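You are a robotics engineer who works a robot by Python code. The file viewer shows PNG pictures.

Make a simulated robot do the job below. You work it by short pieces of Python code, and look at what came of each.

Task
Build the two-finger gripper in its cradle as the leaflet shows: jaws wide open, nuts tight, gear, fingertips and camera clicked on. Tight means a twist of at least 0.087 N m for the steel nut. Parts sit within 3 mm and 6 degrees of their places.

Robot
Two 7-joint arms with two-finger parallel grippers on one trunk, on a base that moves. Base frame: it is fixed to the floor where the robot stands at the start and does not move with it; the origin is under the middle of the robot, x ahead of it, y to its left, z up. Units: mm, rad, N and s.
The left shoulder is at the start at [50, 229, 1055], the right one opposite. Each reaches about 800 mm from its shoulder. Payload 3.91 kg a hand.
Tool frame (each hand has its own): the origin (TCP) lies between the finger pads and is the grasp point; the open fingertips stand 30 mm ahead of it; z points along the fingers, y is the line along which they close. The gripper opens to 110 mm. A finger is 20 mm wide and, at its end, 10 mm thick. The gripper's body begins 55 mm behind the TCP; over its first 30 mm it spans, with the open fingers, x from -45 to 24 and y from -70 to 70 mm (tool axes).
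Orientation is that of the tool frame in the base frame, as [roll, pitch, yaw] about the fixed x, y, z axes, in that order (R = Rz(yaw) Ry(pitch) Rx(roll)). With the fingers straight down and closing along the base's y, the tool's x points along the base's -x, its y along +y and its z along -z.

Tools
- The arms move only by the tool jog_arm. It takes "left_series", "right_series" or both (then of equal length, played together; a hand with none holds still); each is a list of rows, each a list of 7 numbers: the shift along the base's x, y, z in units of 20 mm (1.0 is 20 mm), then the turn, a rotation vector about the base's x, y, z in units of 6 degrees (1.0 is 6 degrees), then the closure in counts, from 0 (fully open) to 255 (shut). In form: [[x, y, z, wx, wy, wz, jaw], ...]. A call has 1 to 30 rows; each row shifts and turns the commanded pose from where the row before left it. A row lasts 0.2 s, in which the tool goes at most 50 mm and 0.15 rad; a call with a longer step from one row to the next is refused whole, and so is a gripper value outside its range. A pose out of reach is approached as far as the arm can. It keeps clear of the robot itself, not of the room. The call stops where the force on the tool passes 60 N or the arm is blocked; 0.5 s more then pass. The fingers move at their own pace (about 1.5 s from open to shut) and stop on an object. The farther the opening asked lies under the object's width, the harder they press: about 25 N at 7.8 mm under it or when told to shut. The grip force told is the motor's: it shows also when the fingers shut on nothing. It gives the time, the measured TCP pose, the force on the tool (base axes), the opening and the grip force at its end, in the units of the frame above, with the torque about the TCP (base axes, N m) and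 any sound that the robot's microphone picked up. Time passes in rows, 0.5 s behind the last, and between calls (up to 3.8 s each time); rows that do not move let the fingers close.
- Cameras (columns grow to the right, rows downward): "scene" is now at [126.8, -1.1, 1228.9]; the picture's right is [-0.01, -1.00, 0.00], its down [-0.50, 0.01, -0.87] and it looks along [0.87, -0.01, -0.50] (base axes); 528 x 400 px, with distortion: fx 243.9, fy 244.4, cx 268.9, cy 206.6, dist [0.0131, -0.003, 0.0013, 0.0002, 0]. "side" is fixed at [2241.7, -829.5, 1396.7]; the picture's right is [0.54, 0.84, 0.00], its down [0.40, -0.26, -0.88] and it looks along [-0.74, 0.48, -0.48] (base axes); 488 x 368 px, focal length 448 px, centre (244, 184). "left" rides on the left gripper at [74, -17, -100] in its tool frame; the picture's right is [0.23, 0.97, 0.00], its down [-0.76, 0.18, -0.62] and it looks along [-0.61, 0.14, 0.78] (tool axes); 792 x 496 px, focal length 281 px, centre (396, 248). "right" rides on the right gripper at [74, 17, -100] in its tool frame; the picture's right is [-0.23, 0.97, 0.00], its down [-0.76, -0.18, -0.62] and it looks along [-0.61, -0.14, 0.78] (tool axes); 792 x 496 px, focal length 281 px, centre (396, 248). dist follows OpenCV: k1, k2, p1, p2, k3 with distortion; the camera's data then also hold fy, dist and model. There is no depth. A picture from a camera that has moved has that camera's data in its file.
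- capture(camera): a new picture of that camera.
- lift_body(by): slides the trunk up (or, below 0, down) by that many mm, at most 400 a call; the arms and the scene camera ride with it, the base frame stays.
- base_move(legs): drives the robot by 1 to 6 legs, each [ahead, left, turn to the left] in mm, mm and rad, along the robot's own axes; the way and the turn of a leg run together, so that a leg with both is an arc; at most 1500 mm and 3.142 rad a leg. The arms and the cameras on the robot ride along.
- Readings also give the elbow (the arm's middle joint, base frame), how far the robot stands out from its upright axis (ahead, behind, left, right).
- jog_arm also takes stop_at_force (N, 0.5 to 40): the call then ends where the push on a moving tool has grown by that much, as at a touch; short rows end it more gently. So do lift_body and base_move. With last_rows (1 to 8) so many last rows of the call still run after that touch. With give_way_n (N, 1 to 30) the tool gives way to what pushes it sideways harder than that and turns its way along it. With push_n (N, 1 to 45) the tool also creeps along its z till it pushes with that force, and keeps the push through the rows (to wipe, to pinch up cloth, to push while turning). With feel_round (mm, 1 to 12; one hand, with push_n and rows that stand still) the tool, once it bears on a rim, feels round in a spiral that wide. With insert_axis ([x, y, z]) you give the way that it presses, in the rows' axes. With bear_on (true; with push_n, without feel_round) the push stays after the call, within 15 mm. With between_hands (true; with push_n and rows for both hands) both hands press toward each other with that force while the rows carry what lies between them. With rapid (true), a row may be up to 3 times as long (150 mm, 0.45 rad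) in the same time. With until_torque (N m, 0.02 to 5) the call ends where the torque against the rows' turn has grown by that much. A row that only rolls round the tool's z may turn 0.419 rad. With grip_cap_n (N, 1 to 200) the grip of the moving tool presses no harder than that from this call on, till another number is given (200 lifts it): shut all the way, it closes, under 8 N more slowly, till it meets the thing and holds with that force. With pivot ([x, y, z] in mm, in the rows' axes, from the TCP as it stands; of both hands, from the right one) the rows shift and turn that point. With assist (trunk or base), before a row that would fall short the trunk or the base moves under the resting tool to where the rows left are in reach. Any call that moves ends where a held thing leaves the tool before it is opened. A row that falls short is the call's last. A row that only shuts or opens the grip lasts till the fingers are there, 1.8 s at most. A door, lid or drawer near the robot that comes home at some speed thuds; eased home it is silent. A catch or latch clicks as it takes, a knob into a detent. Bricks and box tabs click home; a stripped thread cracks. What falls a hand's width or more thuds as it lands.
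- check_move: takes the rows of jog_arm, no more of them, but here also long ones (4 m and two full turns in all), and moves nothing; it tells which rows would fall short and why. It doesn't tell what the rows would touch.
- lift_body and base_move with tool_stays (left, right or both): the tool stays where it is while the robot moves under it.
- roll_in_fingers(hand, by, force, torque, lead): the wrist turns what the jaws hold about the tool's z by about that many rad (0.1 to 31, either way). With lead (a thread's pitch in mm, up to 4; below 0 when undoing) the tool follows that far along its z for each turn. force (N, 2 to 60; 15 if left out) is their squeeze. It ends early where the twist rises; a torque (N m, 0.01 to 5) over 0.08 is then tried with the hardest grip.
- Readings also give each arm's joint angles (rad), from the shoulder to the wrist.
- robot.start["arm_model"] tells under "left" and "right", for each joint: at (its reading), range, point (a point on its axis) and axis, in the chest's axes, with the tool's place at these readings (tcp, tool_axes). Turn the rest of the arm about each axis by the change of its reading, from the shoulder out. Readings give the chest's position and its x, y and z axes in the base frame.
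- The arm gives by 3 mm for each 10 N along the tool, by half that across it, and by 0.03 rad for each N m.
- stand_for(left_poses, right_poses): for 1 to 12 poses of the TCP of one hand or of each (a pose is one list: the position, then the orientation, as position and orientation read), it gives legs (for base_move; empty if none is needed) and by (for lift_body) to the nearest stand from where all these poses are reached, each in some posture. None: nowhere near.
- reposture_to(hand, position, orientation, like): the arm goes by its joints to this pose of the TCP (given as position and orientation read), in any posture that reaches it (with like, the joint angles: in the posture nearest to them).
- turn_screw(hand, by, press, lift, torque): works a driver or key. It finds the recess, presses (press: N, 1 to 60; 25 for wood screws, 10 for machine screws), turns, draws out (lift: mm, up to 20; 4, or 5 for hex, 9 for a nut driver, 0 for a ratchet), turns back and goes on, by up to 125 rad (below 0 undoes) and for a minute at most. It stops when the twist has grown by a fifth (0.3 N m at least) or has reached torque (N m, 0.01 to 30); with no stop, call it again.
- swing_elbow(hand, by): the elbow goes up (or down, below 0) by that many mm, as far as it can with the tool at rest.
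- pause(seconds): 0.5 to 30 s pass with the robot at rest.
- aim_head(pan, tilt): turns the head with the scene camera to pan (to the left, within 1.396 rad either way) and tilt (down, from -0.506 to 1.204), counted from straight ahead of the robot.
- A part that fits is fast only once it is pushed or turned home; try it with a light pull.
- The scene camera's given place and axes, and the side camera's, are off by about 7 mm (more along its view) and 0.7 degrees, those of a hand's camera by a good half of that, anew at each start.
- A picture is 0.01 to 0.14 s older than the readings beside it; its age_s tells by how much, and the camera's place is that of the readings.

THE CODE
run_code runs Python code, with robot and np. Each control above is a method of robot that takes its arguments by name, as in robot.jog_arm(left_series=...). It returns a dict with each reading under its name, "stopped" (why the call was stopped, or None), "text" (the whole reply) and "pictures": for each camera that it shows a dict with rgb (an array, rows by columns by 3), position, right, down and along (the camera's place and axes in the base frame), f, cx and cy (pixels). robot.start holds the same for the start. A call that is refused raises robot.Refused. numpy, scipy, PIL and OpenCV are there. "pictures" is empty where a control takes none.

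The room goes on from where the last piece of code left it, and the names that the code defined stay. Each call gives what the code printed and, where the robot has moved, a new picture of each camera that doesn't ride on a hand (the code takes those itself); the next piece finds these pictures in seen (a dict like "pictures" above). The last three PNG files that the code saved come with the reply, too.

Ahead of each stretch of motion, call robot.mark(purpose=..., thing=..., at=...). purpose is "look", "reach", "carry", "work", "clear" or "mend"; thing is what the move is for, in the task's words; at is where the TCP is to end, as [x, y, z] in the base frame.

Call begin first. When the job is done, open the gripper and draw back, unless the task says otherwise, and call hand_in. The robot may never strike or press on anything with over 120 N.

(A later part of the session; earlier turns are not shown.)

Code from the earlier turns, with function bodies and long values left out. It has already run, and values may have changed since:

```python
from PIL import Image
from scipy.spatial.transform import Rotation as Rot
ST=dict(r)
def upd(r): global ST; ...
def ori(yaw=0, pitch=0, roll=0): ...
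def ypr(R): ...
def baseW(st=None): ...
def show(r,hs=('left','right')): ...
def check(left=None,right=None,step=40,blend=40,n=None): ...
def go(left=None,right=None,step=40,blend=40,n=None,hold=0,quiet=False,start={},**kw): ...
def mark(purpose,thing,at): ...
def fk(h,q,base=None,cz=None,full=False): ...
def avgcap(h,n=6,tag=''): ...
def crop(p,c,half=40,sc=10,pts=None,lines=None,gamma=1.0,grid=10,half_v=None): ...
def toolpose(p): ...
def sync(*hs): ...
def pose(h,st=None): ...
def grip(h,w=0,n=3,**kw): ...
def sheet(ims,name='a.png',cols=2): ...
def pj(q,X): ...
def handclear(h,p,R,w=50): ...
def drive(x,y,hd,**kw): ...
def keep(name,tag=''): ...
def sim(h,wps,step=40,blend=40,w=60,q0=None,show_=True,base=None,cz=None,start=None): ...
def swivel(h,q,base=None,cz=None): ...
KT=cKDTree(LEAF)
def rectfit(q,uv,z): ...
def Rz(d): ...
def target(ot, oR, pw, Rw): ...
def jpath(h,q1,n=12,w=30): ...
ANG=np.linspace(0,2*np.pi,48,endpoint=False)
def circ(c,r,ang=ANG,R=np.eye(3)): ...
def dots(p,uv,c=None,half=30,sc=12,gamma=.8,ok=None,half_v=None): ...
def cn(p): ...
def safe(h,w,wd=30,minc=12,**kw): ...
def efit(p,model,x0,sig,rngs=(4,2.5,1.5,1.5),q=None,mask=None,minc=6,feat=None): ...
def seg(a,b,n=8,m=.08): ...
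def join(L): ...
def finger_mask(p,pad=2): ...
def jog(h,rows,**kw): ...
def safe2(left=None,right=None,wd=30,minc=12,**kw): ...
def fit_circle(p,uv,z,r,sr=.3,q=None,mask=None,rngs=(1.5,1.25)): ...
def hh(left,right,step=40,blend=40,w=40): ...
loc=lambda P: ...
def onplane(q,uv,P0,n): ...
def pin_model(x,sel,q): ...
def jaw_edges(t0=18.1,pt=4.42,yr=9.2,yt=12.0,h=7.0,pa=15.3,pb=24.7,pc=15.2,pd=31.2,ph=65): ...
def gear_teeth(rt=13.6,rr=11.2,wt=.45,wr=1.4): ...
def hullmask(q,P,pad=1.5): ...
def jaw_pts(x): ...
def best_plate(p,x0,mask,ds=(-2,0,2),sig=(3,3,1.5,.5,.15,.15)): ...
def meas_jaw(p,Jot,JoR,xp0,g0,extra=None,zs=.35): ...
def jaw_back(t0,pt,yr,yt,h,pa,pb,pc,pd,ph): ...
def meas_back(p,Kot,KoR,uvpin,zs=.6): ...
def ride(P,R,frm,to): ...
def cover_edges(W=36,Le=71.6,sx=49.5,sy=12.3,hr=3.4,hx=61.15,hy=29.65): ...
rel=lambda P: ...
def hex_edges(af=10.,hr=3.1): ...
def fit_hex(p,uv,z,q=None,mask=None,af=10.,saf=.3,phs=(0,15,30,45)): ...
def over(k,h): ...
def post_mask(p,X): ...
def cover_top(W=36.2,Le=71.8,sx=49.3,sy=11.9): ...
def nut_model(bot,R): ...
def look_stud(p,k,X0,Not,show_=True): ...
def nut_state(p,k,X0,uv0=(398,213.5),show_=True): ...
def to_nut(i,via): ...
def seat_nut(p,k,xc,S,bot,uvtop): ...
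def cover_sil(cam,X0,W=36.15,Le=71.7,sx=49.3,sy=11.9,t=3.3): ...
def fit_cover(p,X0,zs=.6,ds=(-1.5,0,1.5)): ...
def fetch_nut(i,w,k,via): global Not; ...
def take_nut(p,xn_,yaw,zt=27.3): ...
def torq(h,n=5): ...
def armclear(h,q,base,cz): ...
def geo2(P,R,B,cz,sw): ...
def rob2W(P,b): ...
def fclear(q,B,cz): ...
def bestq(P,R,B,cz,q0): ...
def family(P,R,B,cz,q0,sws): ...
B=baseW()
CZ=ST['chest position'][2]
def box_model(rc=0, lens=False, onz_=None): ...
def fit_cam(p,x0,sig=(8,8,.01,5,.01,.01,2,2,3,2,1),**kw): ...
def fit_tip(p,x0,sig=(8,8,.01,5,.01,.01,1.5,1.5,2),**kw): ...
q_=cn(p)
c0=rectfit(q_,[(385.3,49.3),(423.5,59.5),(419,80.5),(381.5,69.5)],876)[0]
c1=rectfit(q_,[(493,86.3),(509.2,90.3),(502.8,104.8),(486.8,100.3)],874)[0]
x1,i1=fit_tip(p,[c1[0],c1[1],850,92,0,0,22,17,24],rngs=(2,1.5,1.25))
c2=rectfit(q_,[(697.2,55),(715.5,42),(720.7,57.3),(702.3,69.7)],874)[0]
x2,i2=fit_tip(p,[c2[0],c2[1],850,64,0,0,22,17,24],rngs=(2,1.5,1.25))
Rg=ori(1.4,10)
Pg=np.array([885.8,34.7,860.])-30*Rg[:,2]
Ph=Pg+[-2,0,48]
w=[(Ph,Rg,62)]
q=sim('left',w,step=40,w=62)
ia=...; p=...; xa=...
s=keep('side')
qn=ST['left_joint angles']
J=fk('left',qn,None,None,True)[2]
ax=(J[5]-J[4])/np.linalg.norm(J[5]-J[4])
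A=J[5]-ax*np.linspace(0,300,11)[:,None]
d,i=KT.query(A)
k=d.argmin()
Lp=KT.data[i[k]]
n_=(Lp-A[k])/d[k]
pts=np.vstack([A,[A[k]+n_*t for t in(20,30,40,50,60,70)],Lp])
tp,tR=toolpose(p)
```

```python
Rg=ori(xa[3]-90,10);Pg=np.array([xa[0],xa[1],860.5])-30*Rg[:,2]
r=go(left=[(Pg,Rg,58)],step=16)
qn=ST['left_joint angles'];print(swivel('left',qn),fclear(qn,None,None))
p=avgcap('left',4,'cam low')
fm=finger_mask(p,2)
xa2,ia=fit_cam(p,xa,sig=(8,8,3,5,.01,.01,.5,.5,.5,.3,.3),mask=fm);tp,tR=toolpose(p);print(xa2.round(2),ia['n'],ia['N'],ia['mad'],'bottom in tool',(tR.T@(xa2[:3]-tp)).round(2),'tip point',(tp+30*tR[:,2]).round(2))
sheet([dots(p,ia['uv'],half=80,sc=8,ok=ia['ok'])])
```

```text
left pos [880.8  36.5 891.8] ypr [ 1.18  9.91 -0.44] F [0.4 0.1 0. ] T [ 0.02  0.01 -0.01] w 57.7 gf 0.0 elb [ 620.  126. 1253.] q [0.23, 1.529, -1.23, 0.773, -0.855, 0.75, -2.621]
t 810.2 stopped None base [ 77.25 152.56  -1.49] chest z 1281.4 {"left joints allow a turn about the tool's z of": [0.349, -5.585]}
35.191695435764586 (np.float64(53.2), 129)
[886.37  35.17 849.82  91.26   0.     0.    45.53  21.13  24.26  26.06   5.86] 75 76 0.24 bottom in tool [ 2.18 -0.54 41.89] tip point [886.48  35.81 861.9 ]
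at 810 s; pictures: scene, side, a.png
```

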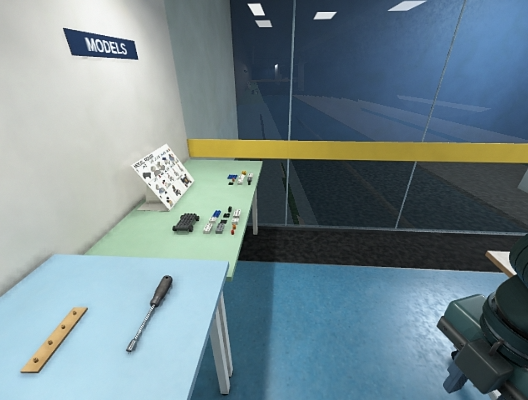

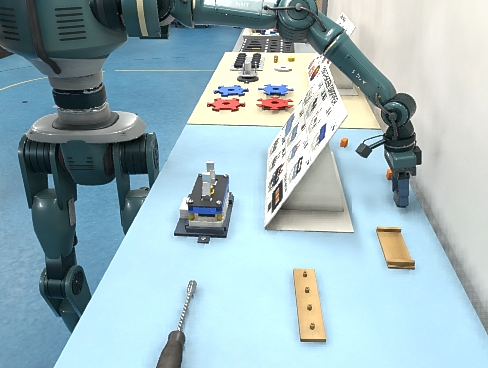

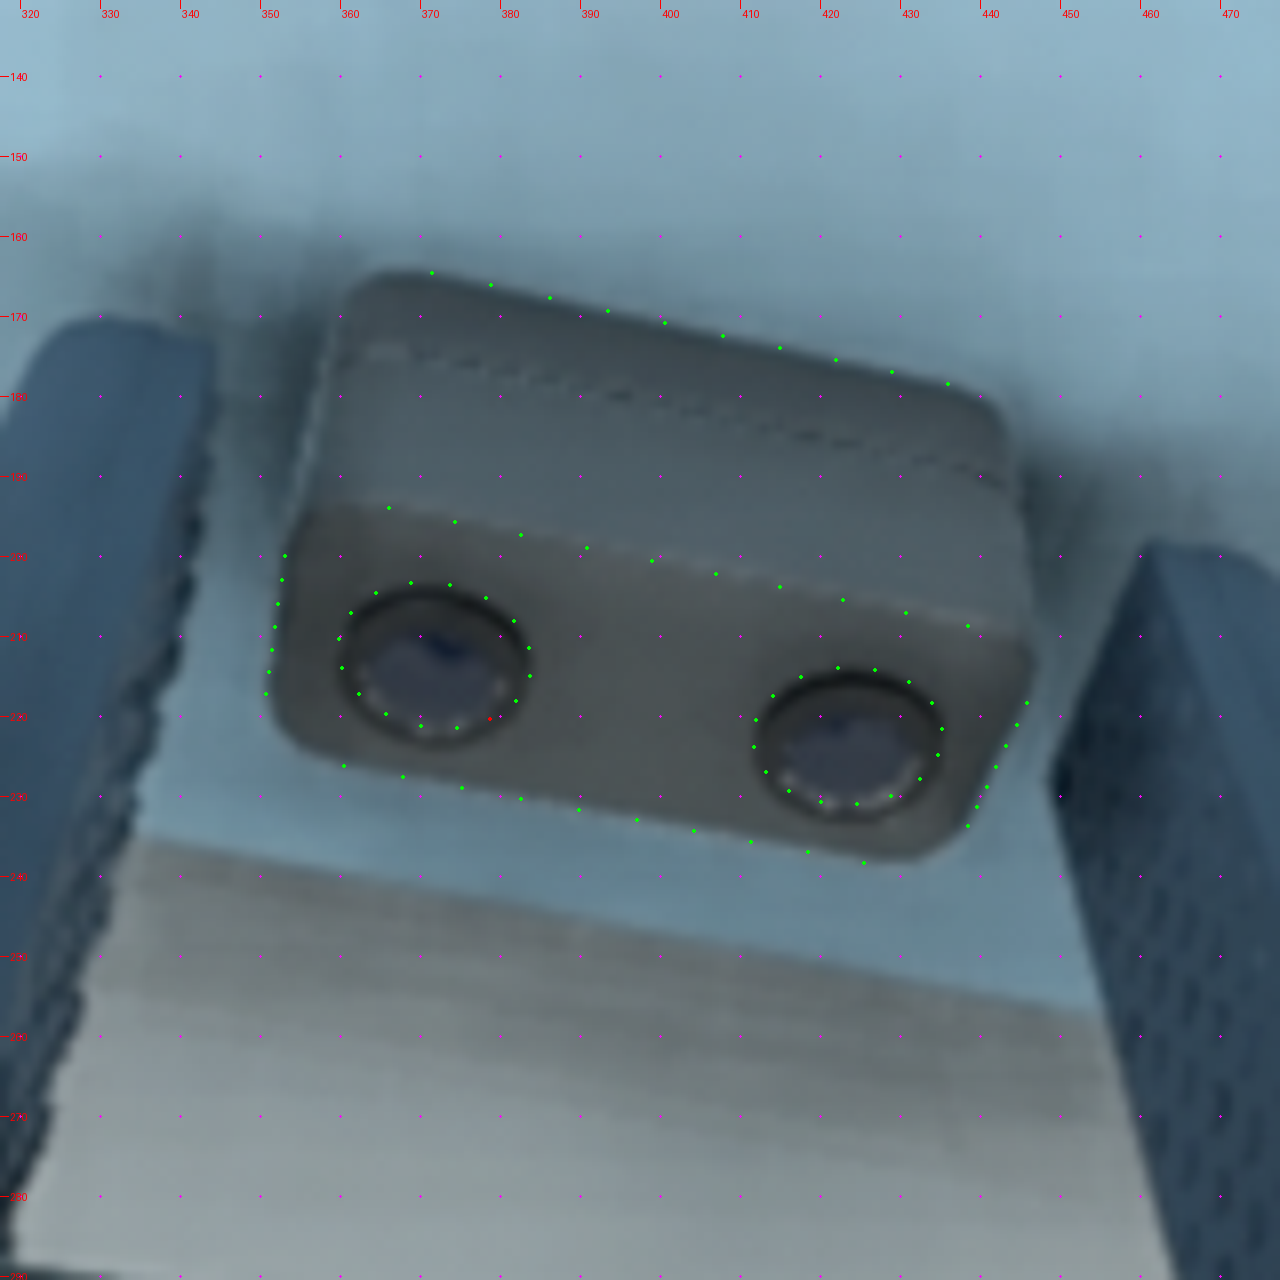

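```python
r=grip('left',0,n=3,grip_cap_n=200)
p=avgcap('left',4,'cam held')
def held(p,fit,x0,sig,**kw):
    x,i=fit(p,x0,sig=sig,mask=finger_mask(p,1),**kw);tp,tR=toolpose(p);R=Rot.from_euler('ZYX',x[3:6],degrees=True).as_matrix()
    ot,oR=tR.T@(x[:3]-tp),tR.T@R;print('fit',x.round(2),i['n'],i['N'],i['mad'],'in tool',ot.round(2));return x,i,ot,oR
xa3,ia,ot,oR=held(p,fit_cam,xa2,(3,3,1,3,.01,.01,.5,.5,.5,.3,.3))
Rw=Rz(90.45);Pt,Rt=target(ot,oR,np.array([392.,-66.8,927]),Rw);print(Pt,ypr(Rt))
p0,R0=pose('left')
w=[(p0+[-3,0,60],R0),(np.array([860,30,1205.]),R0),(np.array([560,-75,1205.]),Rt),(np.array([430,-100,1060.]),Rt),(Pt,Rt)]
q=sim('left',w,step=45,blend=70,w=46);print(swivel('left',q))
```

```text
left pos [880.8  36.5 891.7] ypr [ 1.18  9.91 -0.44] F [-0.  -0.3  0.3] T [-0.04  0.03  0.  ] w 45.0 gf 24.8 elb [ 620.  126. 1253.] q [0.23, 1.529, -1.23, 0.773, -0.855, 0.749, -2.621]
t 811.1 stopped None base [ 77.25 152.56  -1.49] chest z 1281.4 {'left_mean force': [-0.06, 0.34, 0.27], 'right_mean force': [0.15, -0.01, 0.32], "left joints allow a turn about the tool's z of": [0.349, -5.585]}
fit [886.38  35.84 849.58  90.89   0.     0.    45.53  21.03  24.36  25.96   5.82] 60 76 0.19 in tool [ 2.24  0.15 41.96]
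[387.03 -66.67 968.72] [ 0.56  9.85 -0.44]
0 [881.  36. 902.] [ 0.25  1.55 -1.22  0.79 -0.89  0.77 -2.6 ] 0.0 [39.0, 11.0, 21.0] [ 619.  133. 1259.]
1 [880.  36. 925.] [ 0.25  1.62 -1.22  0.87 -0.89  0.78 -2.58] 0.0 [42.0, 29.0, 22.0] [ 620.  138. 1280.]
2 [878.  36. 958.] [ 0.25  1.72 -1.21  0.96 -0.88  0.8  -2.55] 0.0 [45.0, 54.0, 24.0] [ 618.  145. 1309.]
3 [ 875.   35. 1002.] [ 0.26  1.83 -1.19  1.06 -0.88  0.84 -2.53] 0.0 [23.0, 87.0, 27.0] [ 612.  154. 1343.]
4 [ 871.   34. 1047.] [ 0.27  1.93 -1.16  1.12 -0.87  0.9  -2.52] 0.0 [32.0, 119.0, 30.0] [ 604.  161. 1372.]
5 [ 868.   33. 1091.] [ 0.27  2.02 -1.12  1.15 -0.86  0.97 -2.52] 0.0 [60.0, 151.0, 34.0] [ 594.  167. 1397.]
6 [ 865.   32. 1136.] [ 0.27  2.09 -1.08  1.16 -0.85  1.05 -2.52] 0.0 [96.0, 187.0, 37.0] [ 584.  172. 1418.]
7 [ 856.   28. 1173.] [ 0.27  2.17 -1.04  1.19 -0.83  1.11 -2.51] 0.0 [128.0, 216.0, 46.0] [ 572.  175. 1438.]
8 [ 834.   21. 1196.] [ 0.28  2.25 -1.01  1.29 -0.83  1.12 -2.46] 0.0 [118.0, 230.0, 68.0] [ 557.  180. 1459.]
9 [ 800.    9. 1205.] [ 0.28  2.34 -0.99  1.45 -0.82  1.09 -2.38] 0.0 [92.0, 231.0, 103.0] [ 539.  185. 1480.]
10 [ 758.   -6. 1205.] [ 0.27  2.43 -0.97  1.63 -0.83  1.03 -2.27] 0.0 [63.0, 227.0, 144.0] [ 520.  187. 1500.]
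11 [ 716.  -21. 1205.] [ 0.26  2.51 -0.92  1.78 -0.82  0.98 -2.16] 0.0 [50.0, 230.0, 187.0] [ 502.  186. 1517.]
12 [ 674.  -35. 1205.] [ 0.26  2.56 -0.85  1.92 -0.85  0.97 -2.02] 0.0 [64.0, 239.0, 229.0] [ 489.  188. 1526.]
13 [ 632.  -50. 1205.] [ 0.3   2.56 -0.75  2.04 -0.93  1.   -1.84] 0.0 [94.0, 253.0, 271.0] [ 487.  196. 1525.]
14 [ 591.  -64. 1201.] [ 0.3   2.56 -0.65  2.14 -0.96  1.01 -1.68] 0.0 [127.0, 269.0, 311.0] [ 486.  194. 1526.]
15 [ 555.  -74. 1187.] [ 0.25  2.56 -0.56  2.24 -0.99  0.97 -1.53] 0.0 [152.0, 278.0, 348.0] [ 486.  181. 1530.]
16 [ 522.  -82. 1162.] [ 0.15  2.56 -0.48  2.33 -1.04  0.88 -1.37] 0.0 [168.0, 281.0, 381.0] [ 486.  156. 1534.]
17 [ 492.  -88. 1129.] [ 0.    2.56 -0.4   2.4  -1.14  0.76 -1.16] 0.0 [178.0, 283.0, 395.0] [ 488.  117. 1535.]
18 [ 463.  -94. 1097.] [-0.18  2.56 -0.28  2.45 -1.3   0.67 -0.9 ] 0.0 [187.0, 290.0, 393.0] [ 490.   71. 1529.]
19 [ 436.  -95. 1062.] [-0.38  2.56 -0.16  2.48 -1.52  0.61 -0.59] 0.0 [194.0, 296.0, 391.0] [ 492.   22. 1513.]
20 [ 414.  -87. 1026.] [-0.58  2.5  -0.04  2.5  -1.8   0.66 -0.26] 0.0 [194.0, 297.0, 377.0] [ 506.  -17. 1478.]
21 [401. -77. 997.] [-0.76  2.45  0.05  2.5  -1.98  0.74 -0.08] 1.9 [192.0, 294.0, 362.0] [ 521.  -42. 1441.]
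22 [392. -70. 978.] [-0.89  2.41  0.12  2.5  -2.1   0.8   0.02] 1.2 [190.0, 281.0, 355.0] [ 528.  -56. 1413.]
23 [387. -67. 969.] [-0.95  2.41  0.15  2.5  -2.15  0.83  0.08] 0.3 [189.0, 274.0, 352.0] [ 531.  -62. 1400.]
37.43627672264964
at 811 s; pictures: scene, side
```

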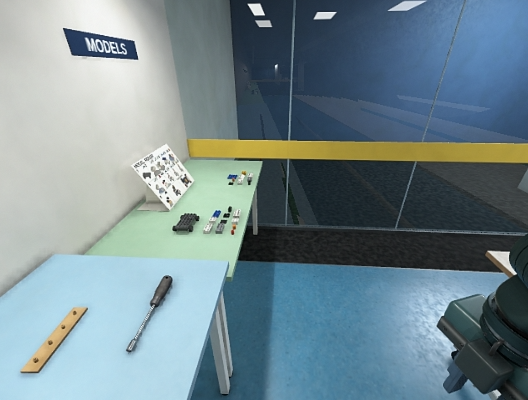

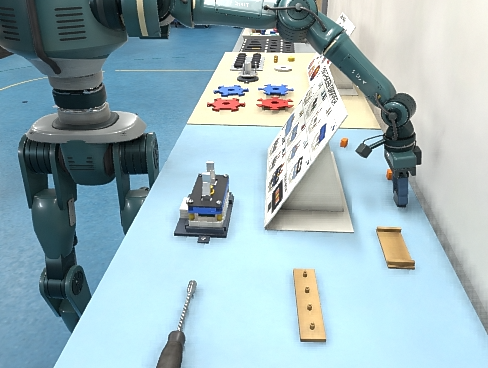

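```python
BB=np.array([75,290,np.radians(-85)])
for k,(gp,yaw,pit) in {'or1':((887.8,160.2,860),1.3,10),'or2 a':((788.9,366.4,860),-24.4,0),'or2 a5':((788.9,366.4,860),-24.4,-8),'or2 b':((788.9,366.4,860),65.6,0),'or2 b-':((788.9,366.4,860),65.6,-12),'or2 c':((788.9,366.4,860),155.6,0),'or2 d':((788.9,366.4,860),-114.4,0)}.items():
    R=ori(yaw,pit);P=np.array(gp,float)-30*R[:,2];print(k,handclear('left',P,R,36),handclear('left',P+[0,0,150],R,36))
    q0=[0.3,1.7,-1.2,1.,-.9,.8,-2.6+np.radians(1-yaw)*-1]
    for o in family(P,R,BB,CZ,q0,(55,40,25)): print('   ',o)
Pl=np.array([850,30,1200.]);ql=sim('left',[(p0+[-3,0,60],R0),(Pl,R0)],step=45,blend=70,w=46,show_=False)
st_=ride(Pl,R0,B,BB);print(st_[0])
q=sim('left',[(np.array([620,40,1205.]),Rt),(np.array([420,-67,1080.]),Rt),(Pt,Rt),(Pt+[3.6,0,-45],Rt)],step=45,blend=70,w=46,base=BB,cz=CZ,start=st_,q0=ql);print(swivel('left',q,BB))
```

```text
or1 (np.float64(86.0), np.float64(19.0), np.float64(3.0)) (np.float64(40.0), np.float64(19.0), np.float64(153.0))
    (55, [-0.05, 1.42, -0.63, 0.69, -1.22, 0.89, -2.54], 40.3, np.float64(0.0))
    (40, [0.56, 1.47, -1.48, 0.69, -0.94, 0.81, -2.59], 48.4, np.float64(0.0))
    (25, [1.23, 1.43, -2.4, 0.69, -0.63, 0.75, -2.68], 53.2, np.float64(0.0))
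or2 a (np.float64(58.0), np.float64(75.0), np.float64(3.0)) (np.float64(12.0), np.float64(75.0), np.float64(153.0))
    (55, [1.63, 2.16, -2.33, 1.16, -1.27, 0.92, -3.17], 78.1, np.float64(0.0))
    (40, [1.43, 2.06, -2.38, 1.16, -1.0, 0.78, -3.25], 74.8, np.float64(0.0))
    (25, [1.2, 1.96, -2.39, 1.16, -0.68, 0.68, -3.4], 70.3, np.float64(0.0))
or2 a5 (np.float64(58.0), np.float64(58.0), np.float64(3.0)) (np.float64(27.0), np.float64(58.0), np.float64(153.0))
    (55, [1.73, 2.06, -2.41, 0.99, -1.22, 1.09, -3.24], 72.8, np.float64(0.0))
    (40, [1.54, 1.97, -2.47, 0.99, -0.96, 0.98, -3.3], 70.6, np.float64(0.0))
    (25, [1.33, 1.87, -2.5, 0.99, -0.66, 0.89, -3.41], 67.5, np.float64(0.0))
or2 b (np.float64(53.0), np.float64(58.0), np.float64(3.0)) (np.float64(41.0), np.float64(58.0), np.float64(153.0))
    (55, [1.63, 2.16, -2.33, 1.16, -1.27, 0.92, -1.6], 78.1, np.float64(0.0))
    (40, [1.43, 2.06, -2.38, 1.16, -1.0, 0.78, -1.68], 74.7, np.float64(0.0))
    (25, [1.2, 1.96, -2.39, 1.16, -0.68, 0.68, -1.83], 70.3, np.float64(0.0))
or2 b- (np.float64(81.0), np.float64(46.0), np.float64(3.0)) (np.float64(59.0), np.float64(46.0), np.float64(153.0))
    (55, [1.73, 2.16, -2.4, 0.95, -0.95, 1.02, -1.93], 111.6, np.float64(0.0))
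    (40, [1.58, 2.06, -2.51, 0.95, -0.67, 0.93, -2.03], 107.5, np.float64(0.0))
    (25, [1.43, 1.97, -2.61, 0.95, -0.35, 0.88, -2.17], 101.7, np.float64(0.0))
or2 c (np.float64(59.0), np.float64(37.0), np.float64(3.0)) (np.float64(6.0), np.float64(37.0), np.float64(153.0))
    (55, [1.63, 2.16, -2.33, 1.16, -1.27, 0.92, -0.03], 78.2, np.float64(0.0))
    (40, [1.43, 2.06, -2.38, 1.16, -1.0, 0.78, -0.11], 74.8, np.float64(0.0))
    (25, [1.2, 1.96, -2.39, 1.16, -0.68, 0.68, -0.26], 70.3, np.float64(0.0))
or2 d (np.float64(64.0), np.float64(62.0), np.float64(3.0)) (np.float64(35.0), np.float64(62.0), np.float64(153.0))
    (55, [1.63, 2.16, -2.33, 1.16, -1.27, 0.92, -4.74], 78.2, np.float64(0.0))
    (40, [1.43, 2.06, -2.38, 1.16, -1.0, 0.78, -4.82], 74.9, np.float64(0.0))
    (25, [1.2, 1.96, -2.39, 1.16, -0.68, 0.68, -4.97], 70.4, np.float64(0.0))
[ 848.65  173.22 1200.  ]
0 [ 839.  168. 1200.] [ 0.27  2.24 -1.01  1.25 -0.82  1.15 -2.49] 0.0 [128.0, 237.0, 62.0] [ 557.  320. 1456.]
1 [ 821.  157. 1201.] [ 0.27  2.28 -1.    1.34 -0.82  1.12 -2.43] 0.0 [111.0, 232.0, 81.0] [ 548.  321. 1467.]
2 [ 793.  141. 1201.] [ 0.25  2.34 -0.97  1.46 -0.82  1.08 -2.35] 0.0 [87.0, 227.0, 109.0] [ 537.  320. 1481.]
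3 [ 756.  119. 1202.] [ 0.22  2.41 -0.92  1.61 -0.82  1.03 -2.24] 0.0 [61.0, 224.0, 146.0] [ 523.  316. 1498.]
4 [ 719.   98. 1203.] [ 0.19  2.47 -0.85  1.73 -0.82  1.   -2.13] 0.0 [48.0, 227.0, 183.0] [ 509.  308. 1512.]
5 [ 682.   76. 1204.] [ 0.15  2.52 -0.77  1.83 -0.8   0.97 -2.03] 0.0 [57.0, 235.0, 220.0] [ 496.  298. 1525.]
6 [ 646.   55. 1201.] [ 0.11  2.56 -0.68  1.92 -0.81  0.95 -1.91] 0.0 [79.0, 244.0, 257.0] [ 488.  289. 1532.]
7 [ 611.   35. 1193.] [ 0.08  2.56 -0.57  1.99 -0.85  0.93 -1.76] 0.0 [104.0, 251.0, 292.0] [ 487.  279. 1533.]
8 [ 577.   17. 1177.] [ 0.01  2.56 -0.47  2.06 -0.89  0.89 -1.61] 0.0 [127.0, 256.0, 326.0] [ 487.  260. 1534.]
9 [ 543.   -1. 1157.] [-0.09  2.56 -0.36  2.11 -0.93  0.84 -1.45] 0.0 [146.0, 262.0, 359.0] [ 488.  234. 1532.]
10 [ 510.  -19. 1136.] [-0.21  2.56 -0.23  2.14 -0.99  0.81 -1.28] 0.0 [164.0, 272.0, 392.0] [ 488.  204. 1527.]
11 [ 477.  -36. 1116.] [-0.34  2.56 -0.09  2.15 -1.06  0.79 -1.11] 0.0 [183.0, 286.0, 394.0] [ 489.  172. 1517.]
12 [ 446.  -53. 1094.] [-0.48  2.56  0.06  2.14 -1.14  0.79 -0.94] 0.0 [200.0, 302.0, 394.0] [ 489.  138. 1501.]
13 [ 421.  -63. 1065.] [-0.63  2.56  0.17  2.12 -1.25  0.78 -0.78] 0.0 [207.0, 309.0, 393.0] [ 490.  106. 1479.]
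14 [ 405.  -67. 1028.] [-0.79  2.56  0.26  2.1  -1.38  0.77 -0.63] 0.0 [203.0, 306.0, 392.0] [ 491.   77. 1451.]
15 [392. -67. 987.] [-0.95  2.56  0.33  2.07 -1.53  0.76 -0.49] 0.0 [194.0, 296.0, 391.0] [ 492.   51. 1417.]
16 [388. -67. 956.] [-1.07  2.56  0.36  2.03 -1.63  0.75 -0.41] 0.0 [183.0, 284.0, 390.0] [ 493.   36. 1390.]
17 [390. -67. 934.] [-1.14  2.56  0.38  1.99 -1.69  0.73 -0.38] 0.3 [173.0, 272.0, 389.0] [ 494.   29. 1373.]
18 [391. -67. 924.] [-1.14  2.56  0.35  1.99 -1.71  0.69 -0.37] 7.6 [169.0, 264.0, 389.0] [ 494.   29. 1372.]
35.94989359346602
at 811 s; pictures: none, as the robot has not moved
```

```python
w=[(p0+[-3,0,60],R0),(np.array([860,30,1203.]),R0),(np.array([610,-45,1200.]),Rt)]
if safe('left',w,wd=46,step=45,blend=70):
    mark('carry','camera',Pt+[3.6,0,-45])
    r=go(left=w,step=45,blend=70)
    if not r['stopped'] and r['left_gripper_width']>43:
        r=drive(74,288,-85,tool_stays='left');sync('left')
        print(swivel('left',ST['left_joint angles']))
        w=[(np.array([420,-67,1080.]),Rt),(Pt,Rt)]
        print(safe('left',w,wd=46,step=45,blend=70))
        check(left=w+[(Pt+[3.6,0,-47],Rt)],step=45,blend=70)
```

```text
16 rows: every row is in reach
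min clearance 11 at 0 q [ 0.36  2.56 -0.74  2.13 -0.98  1.01 -1.76]
at 811 s; pictures: scene, side
```

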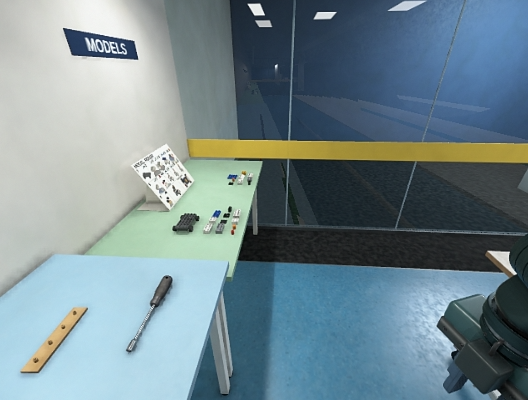

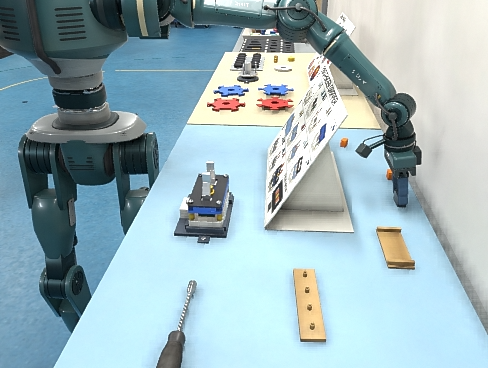

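```python
w=[(p0+[-3,0,60],R0),(np.array([860,30,1203.]),R0),(np.array([610,-45,1200.]),Rt)]
mark('carry','camera',Pt+[3.6,0,-45])
r=go(left=w,step=45,blend=70)
if not r['stopped'] and r['left_gripper_width']>43:
    r=drive(74,288,-85,tool_stays='left');sync('left')
    print(swivel('left',ST['left_joint angles']))
    w=[(np.array([420,-67,1080.]),Rt),(Pt,Rt)]
    print(safe('left',w,wd=46,step=45,blend=70))
    c=check(left=w+[(Pt+[3.6,0,-47],Rt)],step=45,blend=70)
    p=avgcap('left',4,'cam carry');Image.fromarray(p['rgb']).resize((1584,992),Image.LANCZOS).save('a.png')
```

```text
left pos [ 611.   -44.7 1200.1] ypr [ 1.18  9.91 -0.44] F [ 0.3 -0.1 -0.4] T [ 0.03 -0.01 -0.02] w 45.0 gf 25.0 elb [ 530.  240. 1464.] q [0.6, 2.367, -0.742, 2.136, -1.187, 1.253, -1.607]
t 814.8 stopped None base [ 77.25 152.56  -1.49] chest z 1281.0 {"left joints allow a turn about the tool's z of": [1.396, -4.712]}
left pos [ 611.3  -49.3 1200.7] ypr [ 0.95  9.97 -0.44] F [-0.4 -0.7  0. ] T [-0.03 -0.01  0.03] w 45.0 gf 25.3 elb [ 573.  246. 1448.] q [-0.04, 2.142, -0.099, 1.777, -1.204, 1.346, -1.473]
right pos [-143.6  -11.7 1121.5] ypr [20.55  0.06 -0.21] F [-0.4 -0.1 -0.2] T [ 0.    0.01 -0.04] w 30.6 gf 0.0 elb [-419.   76. 1224.] q [1.012, 1.19, -0.827, 2.512, -1.515, 1.857, 2.55]
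t 818.3 stopped None base [ 77.64 280.62  -1.49] chest z 1281.2 {}
[430.0, 295.0, 555.0, 576.0]
59.402422226022736
11 rows: every row is in reach
min clearance 115 at 0 q [-1.01  2.56  0.34  2.09 -1.63  0.75 -0.38]
True
12 rows: left hand would fall short: row 12 (row 12: joint 1, 2 at its end (1 is at the shoulder); short by 6.0 mm and 0.0 rad; another posture of the arm reaches the last pose; with assist the robot looks for a place from which the rows are in reach)
at 818 s; pictures: scene, side, a.png
```

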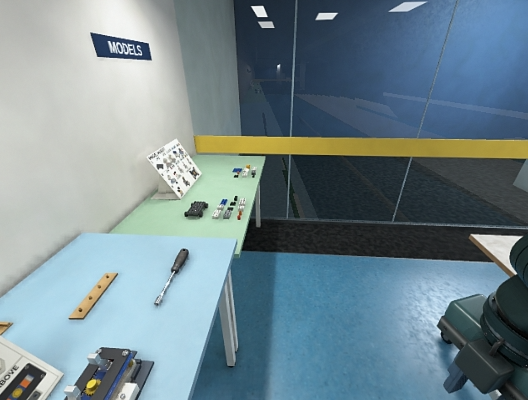

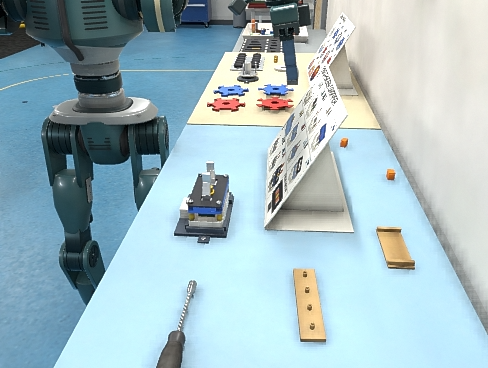

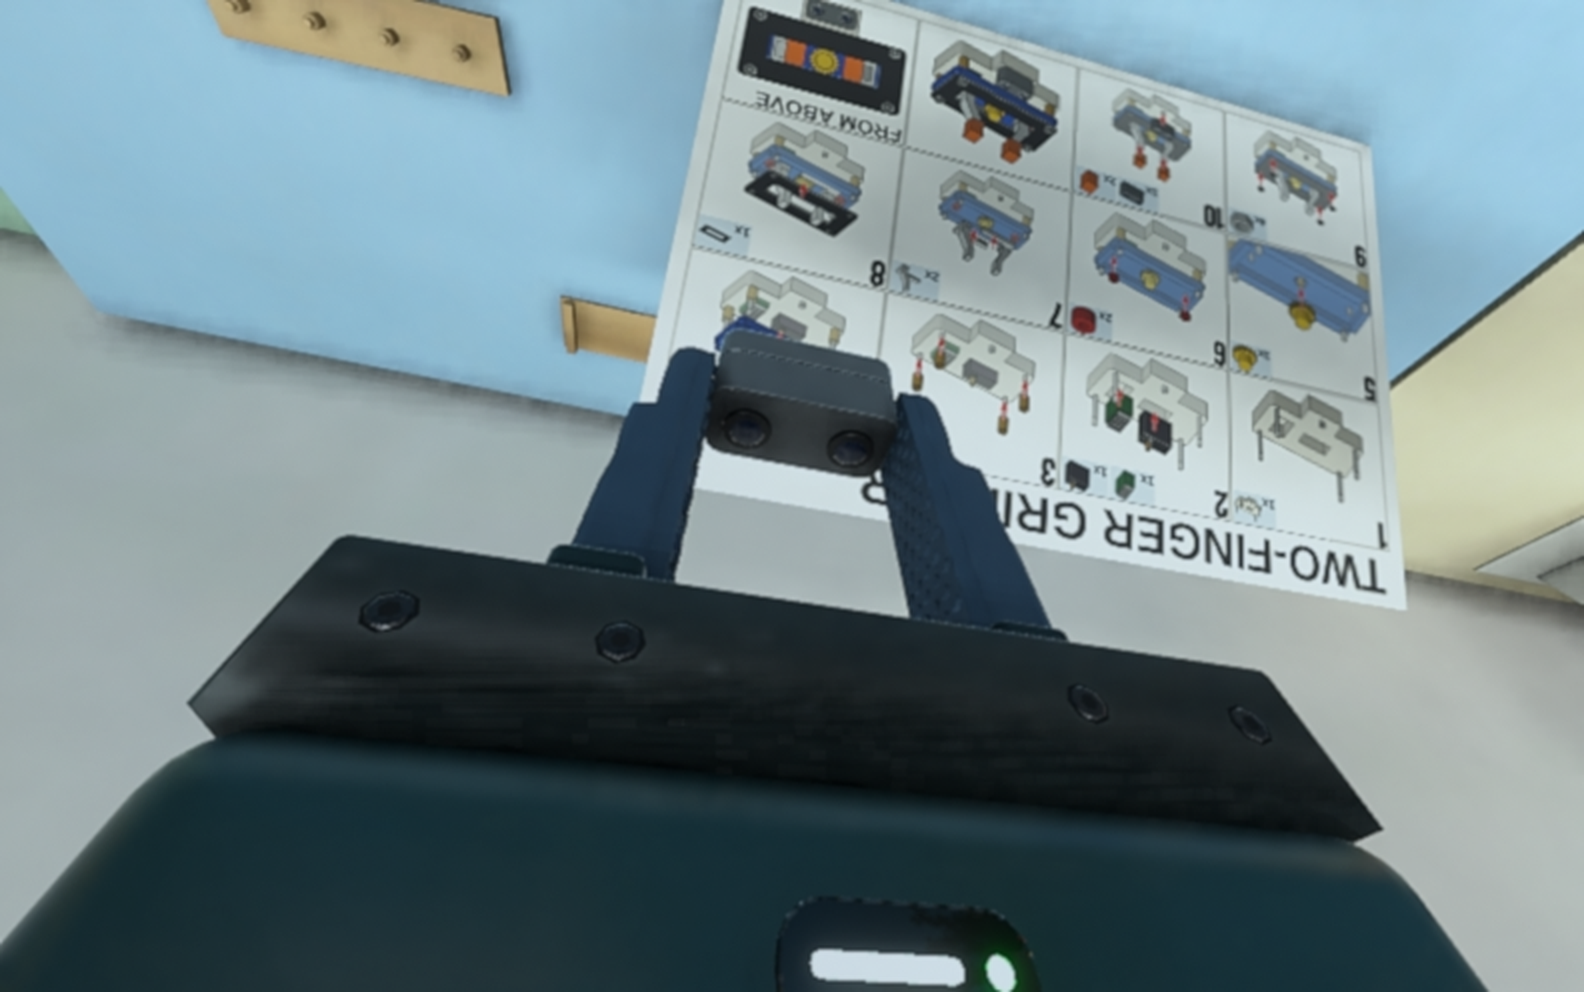

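```python
B=baseW();CZ=ST['chest position'][2];qn=np.array(ST['left_joint angles']);pc,Rc=pose('left')
print('here');fam=family(pc,Rc,B,CZ,qn,(60,70,80,90,100,110))
for o in fam: print('   ',o,fk('left',o[1],B,CZ,True)[2][3].round(0))
Pf=Pt+[3.6,0,-47];print('final')
for o in family(Pf,Rt,B,CZ,[-1.1,2.5,.35,2,-1.7,.7,-.4],(35,45,55,65,75,85,95,105)): print('   ',o,fk('left',o[1],B,CZ,True)[2][3].round(0))
for o in fam[1:]:
    q=sim('left',[(np.array([420,-67,1080.]),Rt),(Pt,Rt),(Pf,Rt)],step=45,blend=70,w=46,q0=o[1],show_=False);print(o[0],'->',q.round(2),round(swivel('left',q)))
```

```text
here
    (60, [-0.02, 2.14, -0.11, 1.78, -1.21, 1.35, -1.47], 305.1, np.float64(0.0)) [ 573.  248. 1446.]
    (70, [-0.01, 2.0, -0.01, 1.78, -1.32, 1.48, -1.43], 305.1, np.float64(0.0)) [ 593.  251. 1410.]
    (80, [-0.03, 1.87, 0.12, 1.78, -1.43, 1.62, -1.4], 276.5, np.float64(0.0)) [ 606.  251. 1374.]
    (90, [-0.17, 1.74, 0.37, 1.78, -1.54, 1.76, -1.39], 235.8, np.float64(0.0)) [ 616.  246. 1337.]
    (100, [-1.03, 1.64, 1.35, 1.78, -1.64, 1.89, -1.39], 197.2, np.float64(0.0)) [ 620.  237. 1298.]
    (110, [-2.24, 1.71, 2.66, 1.78, -1.76, 2.03, -1.41], 163.0, np.float64(0.0)) [ 619.  223. 1263.]
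final
    (35, [-1.17, 2.58, 0.34, 2.0, -1.75, 0.69, -0.3], 311.2, np.float64(0.0)) [ 489.   11. 1368.]
    (45, [-1.24, 2.45, 0.48, 2.0, -1.81, 0.84, -0.34], 286.3, np.float64(0.0)) [ 519.   29. 1344.]
    (55, [-1.34, 2.33, 0.65, 2.0, -1.87, 0.98, -0.39], 252.7, np.float64(0.0)) [ 544.   48. 1316.]
    (65, [-1.5, 2.22, 0.87, 2.0, -1.93, 1.12, -0.45], 215.1, np.float64(0.0)) [ 563.   70. 1282.]
    (75, [-1.71, 2.14, 1.14, 2.0, -2.0, 1.26, -0.51], 180.0, np.float64(0.0)) [ 575.   91. 1248.]
    (85, [-1.98, 2.1, 1.46, 2.0, -2.07, 1.39, -0.58], 152.1, np.float64(0.0)) [ 580.  113. 1210.]
    (95, [-2.26, 2.11, 1.81, 2.0, -2.15, 1.52, -0.65], 134.8, np.float64(0.0)) [ 576.  132. 1173.]
    (105, [-2.51, 2.17, 2.11, 2.0, -2.25, 1.64, -0.74], 124.7, np.float64(0.0)) [ 565.  150. 1135.]
70 -> [-1.14  2.56  0.33  2.02 -1.75  0.68 -0.31] 35
80 -> [-1.14  2.56  0.33  2.02 -1.75  0.68 -0.31] 35
90 -> [-1.14  2.56  0.33  2.02 -1.75  0.68 -0.31] 35
100 -> [-1.14  2.56  0.33  2.02 -1.75  0.68 -0.31] 35
110 -> [-1.14  2.56  0.33  2.02 -1.75  0.68 -0.31] 35
at 818 s; pictures: none, as the robot has not moved
```

```python
for cz in(1220,1180,1150):
    print(cz)
    for o in family(Pf,Rt,B,cz,[-1.0,2.5,.35,2,-1.7,.7,-.4],(35,45,55,65,75)): print('   ',o)
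Pp,Rp=np.array([446.5,-92.3,985.]),ori(-90,10)
print('post r');
for o in family(Pp,Rp,B,CZ,[-.7,2.5,.2,2,-1.3,.9,1],(35,45,55,65,75)): print('   ',o)
Pp,Rp=np.array([445.7,-37.5,985.]),ori(0,0)
print('post l');
for o in family(Pp,Rp,B,CZ,[-.7,2.5,.2,2,-1.3,.9,-.6],(35,45,55,65,75)): print('   ',o)
qN=np.array(family(Pt+[0,0,60],Rt,B,CZ,[1.2,1.0,-1.6,2.0,-2.0,1.4,-0.6],(85,))[0][1]);print(qN)
T,C=jpath('left',qN,12,46)
for t_,c_ in zip(T,C): print(t_.round(0),round(c_))
```

```text
1220
    (35, [-0.95, 2.57, 0.3, 2.1, -1.57, 0.73, -0.42], 310.8, np.float64(0.0))
    (45, [-1.01, 2.43, 0.43, 2.1, -1.65, 0.88, -0.43], 279.7, np.float64(0.0))
    (55, [-1.12, 2.3, 0.59, 2.1, -1.72, 1.03, -0.45], 240.8, np.float64(0.0))
    (65, [-1.27, 2.19, 0.81, 2.1, -1.79, 1.19, -0.48], 199.0, np.float64(0.0))
    (75, [-1.49, 2.1, 1.08, 2.1, -1.86, 1.33, -0.52], 161.2, np.float64(0.0))
1180
    (35, [-0.81, 2.57, 0.28, 2.15, -1.44, 0.76, -0.53], 309.6, np.float64(0.0))
    (45, [-0.87, 2.43, 0.41, 2.15, -1.53, 0.92, -0.51], 275.1, np.float64(0.0))
    (55, [-0.97, 2.3, 0.56, 2.15, -1.61, 1.07, -0.51], 232.7, np.float64(0.0))
    (65, [-1.12, 2.18, 0.77, 2.15, -1.68, 1.23, -0.52], 189.3, np.float64(0.0))
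    (75, [-1.34, 2.08, 1.05, 2.15, -1.76, 1.38, -0.54], 150.9, np.float64(0.0))
1150
    (35, [-0.7, 2.57, 0.27, 2.17, -1.33, 0.8, -0.61], 308.1, np.float64(0.0))
    (45, [-0.76, 2.43, 0.39, 2.17, -1.43, 0.95, -0.57], 271.0, np.float64(0.0))
    (55, [-0.86, 2.29, 0.55, 2.17, -1.52, 1.11, -0.55], 226.4, np.float64(0.0))
    (65, [-1.01, 2.17, 0.75, 2.17, -1.6, 1.26, -0.55], 182.4, np.float64(0.0))
    (75, [-1.23, 2.08, 1.03, 2.17, -1.67, 1.42, -0.56], 144.2, np.float64(0.0))
post r
    (35, [-0.83, 2.37, 0.11, 2.03, -1.58, 0.47, 4.01], 265.6, np.float64(0.0))
    (45, [-0.87, 2.23, 0.23, 2.03, -1.66, 0.62, 4.0], 262.6, np.float64(0.0))
    (55, [-0.95, 2.09, 0.4, 2.03, -1.72, 0.77, 3.97], 245.0, np.float64(0.0))
    (65, [-1.11, 1.96, 0.64, 2.03, -1.79, 0.92, 3.94], 220.5, np.float64(0.0))
    (75, [-1.44, 1.87, 1.04, 2.03, -1.85, 1.06, 3.89], 187.6, np.float64(0.0))
post l
    (35, [-0.77, 2.35, 0.05, 2.11, -1.42, 0.58, -0.84], 267.4, np.float64(0.0))
    (45, [-0.8, 2.2, 0.16, 2.11, -1.52, 0.74, -0.82], 262.9, np.float64(0.0))
    (55, [-0.86, 2.06, 0.31, 2.11, -1.6, 0.89, -0.82], 245.2, np.float64(0.0))
    (65, [-1.01, 1.92, 0.53, 2.11, -1.68, 1.04, -0.83], 220.4, np.float64(0.0))
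    (75, [-1.37, 1.81, 0.96, 2.11, -1.75, 1.2, -0.85], 187.3, np.float64(0.0))
[ 1.51  1.1  -1.74  2.15 -1.81  1.54 -0.57]
[ 611.  -51. 1200.] 109
[ 622.  -27. 1175.] 86
[ 622.  -10. 1147.] 70
[ 613.   -0. 1117.] 62
[ 596.    3. 1089.] 63
[ 572.   -1. 1064.] 69
[ 543.   -8. 1045.] 83
[ 513.  -18. 1030.] 103
[ 481.  -29. 1021.] 114
[ 452.  -40. 1017.] 110
[ 425.  -49. 1017.] 114
[ 403.  -58. 1021.] 125
[ 386.  -66. 1027.] 142
at 818 s; pictures: none, as the robot has not moved
```

```python
w=[(np.array([470,-62,1170.]),Rt),(Pt+[0,0,103],Rt)]
if safe('left',w,wd=46,step=45,blend=70):
    r=go(left=w,step=45,blend=70)
    if not r['stopped']:
        r=upd(robot.lift_body(by=-100.));show(r,['left']);sync('left');print(swivel('left',ST['left_joint angles']))
        p=avgcap('left',6,'cam over shelf');Image.fromarray(p['rgb']).resize((1584,992),Image.LANCZOS).save('a.png')
```

```text
10 rows: every row is in reach
min clearance 117 at 0 q [-0.65  2.55  0.3   2.18 -1.29  0.86 -0.64]
left pos [ 387.8  -65.9 1070.1] ypr [ 0.55  9.68 -0.26] F [-0.7 -0.6 -0.4] T [0.   0.01 0.03] w 45.0 gf 24.8 elb [ 537.  100. 1431.] q [-0.771, 2.349, 0.494, 2.168, -1.433, 1.075, -0.588]
t 820.7 stopped None base [ 77.66 280.76  -1.49] chest z 1280.8 {"left joints allow a turn about the tool's z of": [2.443, -3.665]}
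left pos [387.7 -64.6 970.2] ypr [ 0.32  9.68 -0.38] F [-0.1 -0.5  0.4] T [-0.01  0.05 -0.01] w 45.0 gf 25.1 elb [ 536.   98. 1331.] q [-0.771, 2.346, 0.496, 2.168, -1.435, 1.077, -0.588]
t 822.5 stopped None base [ 77.66 280.76  -1.49] chest z 1182.9 {}
51.6614204941443
at 823 s; pictures: scene, side, a.png
```

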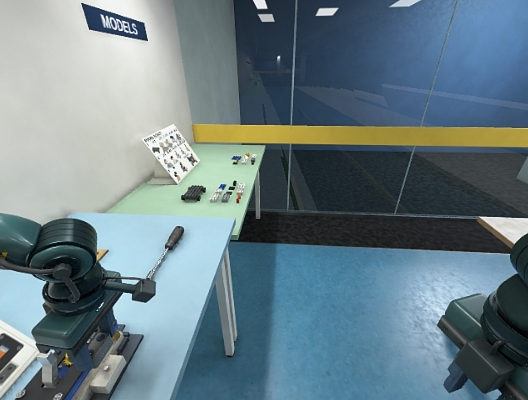

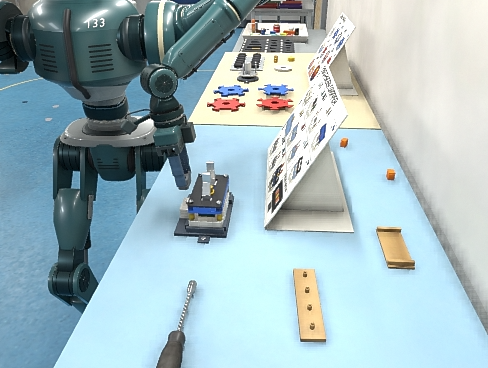

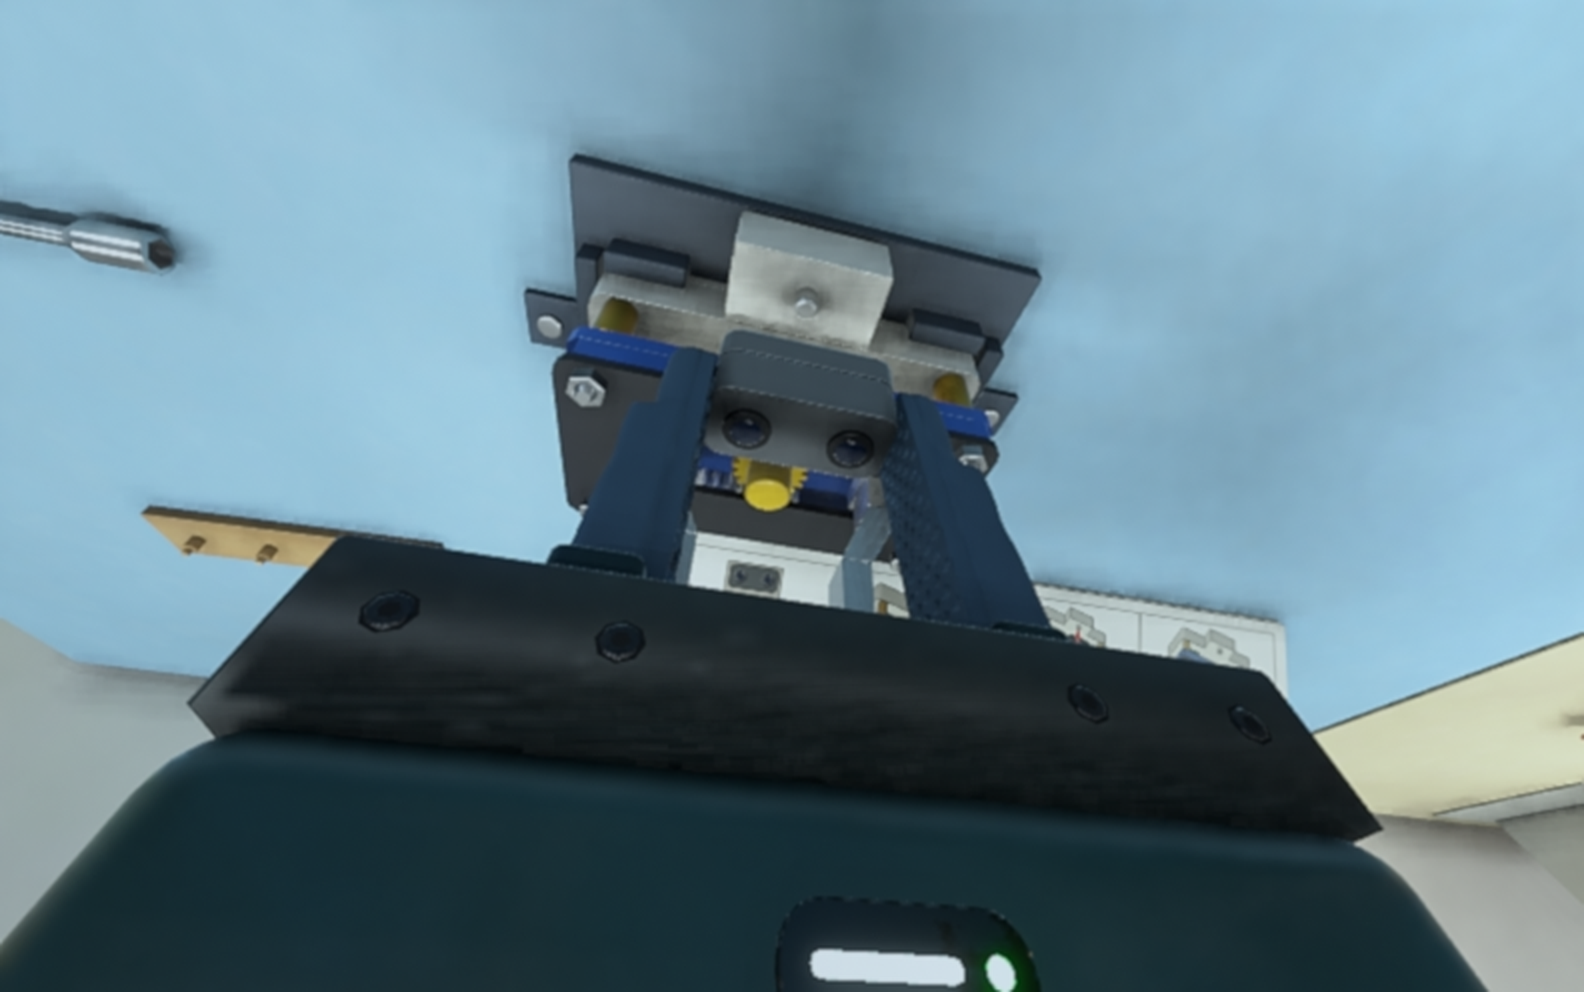

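```python
q_=cn(p);tp,tR=toolpose(p)
x0=np.r_[tp+tR@ot,Rot.from_matrix(tR@oR).as_euler('ZYX',degrees=True),xa3[6:]]
xh_,ih_,ot2,oR2=held(p,fit_cam,x0,(2,2,1,2,.3,.3,.3,.3,.3,.2,.2));print(ot)
sheet([dots(p,ih_['uv'],c=(402,170),half=75,sc=11,ok=ih_['ok'],gamma=1)])
```

```text
fit [391.15 -66.52 928.96  90.59  -0.08  -0.11  45.47  21.39  24.3   25.98   6.08] 61 76 0.23 in tool [ 2.23  0.06 41.24]
[ 2.24  0.15 41.96]
at 823 s; pictures: a.png
```

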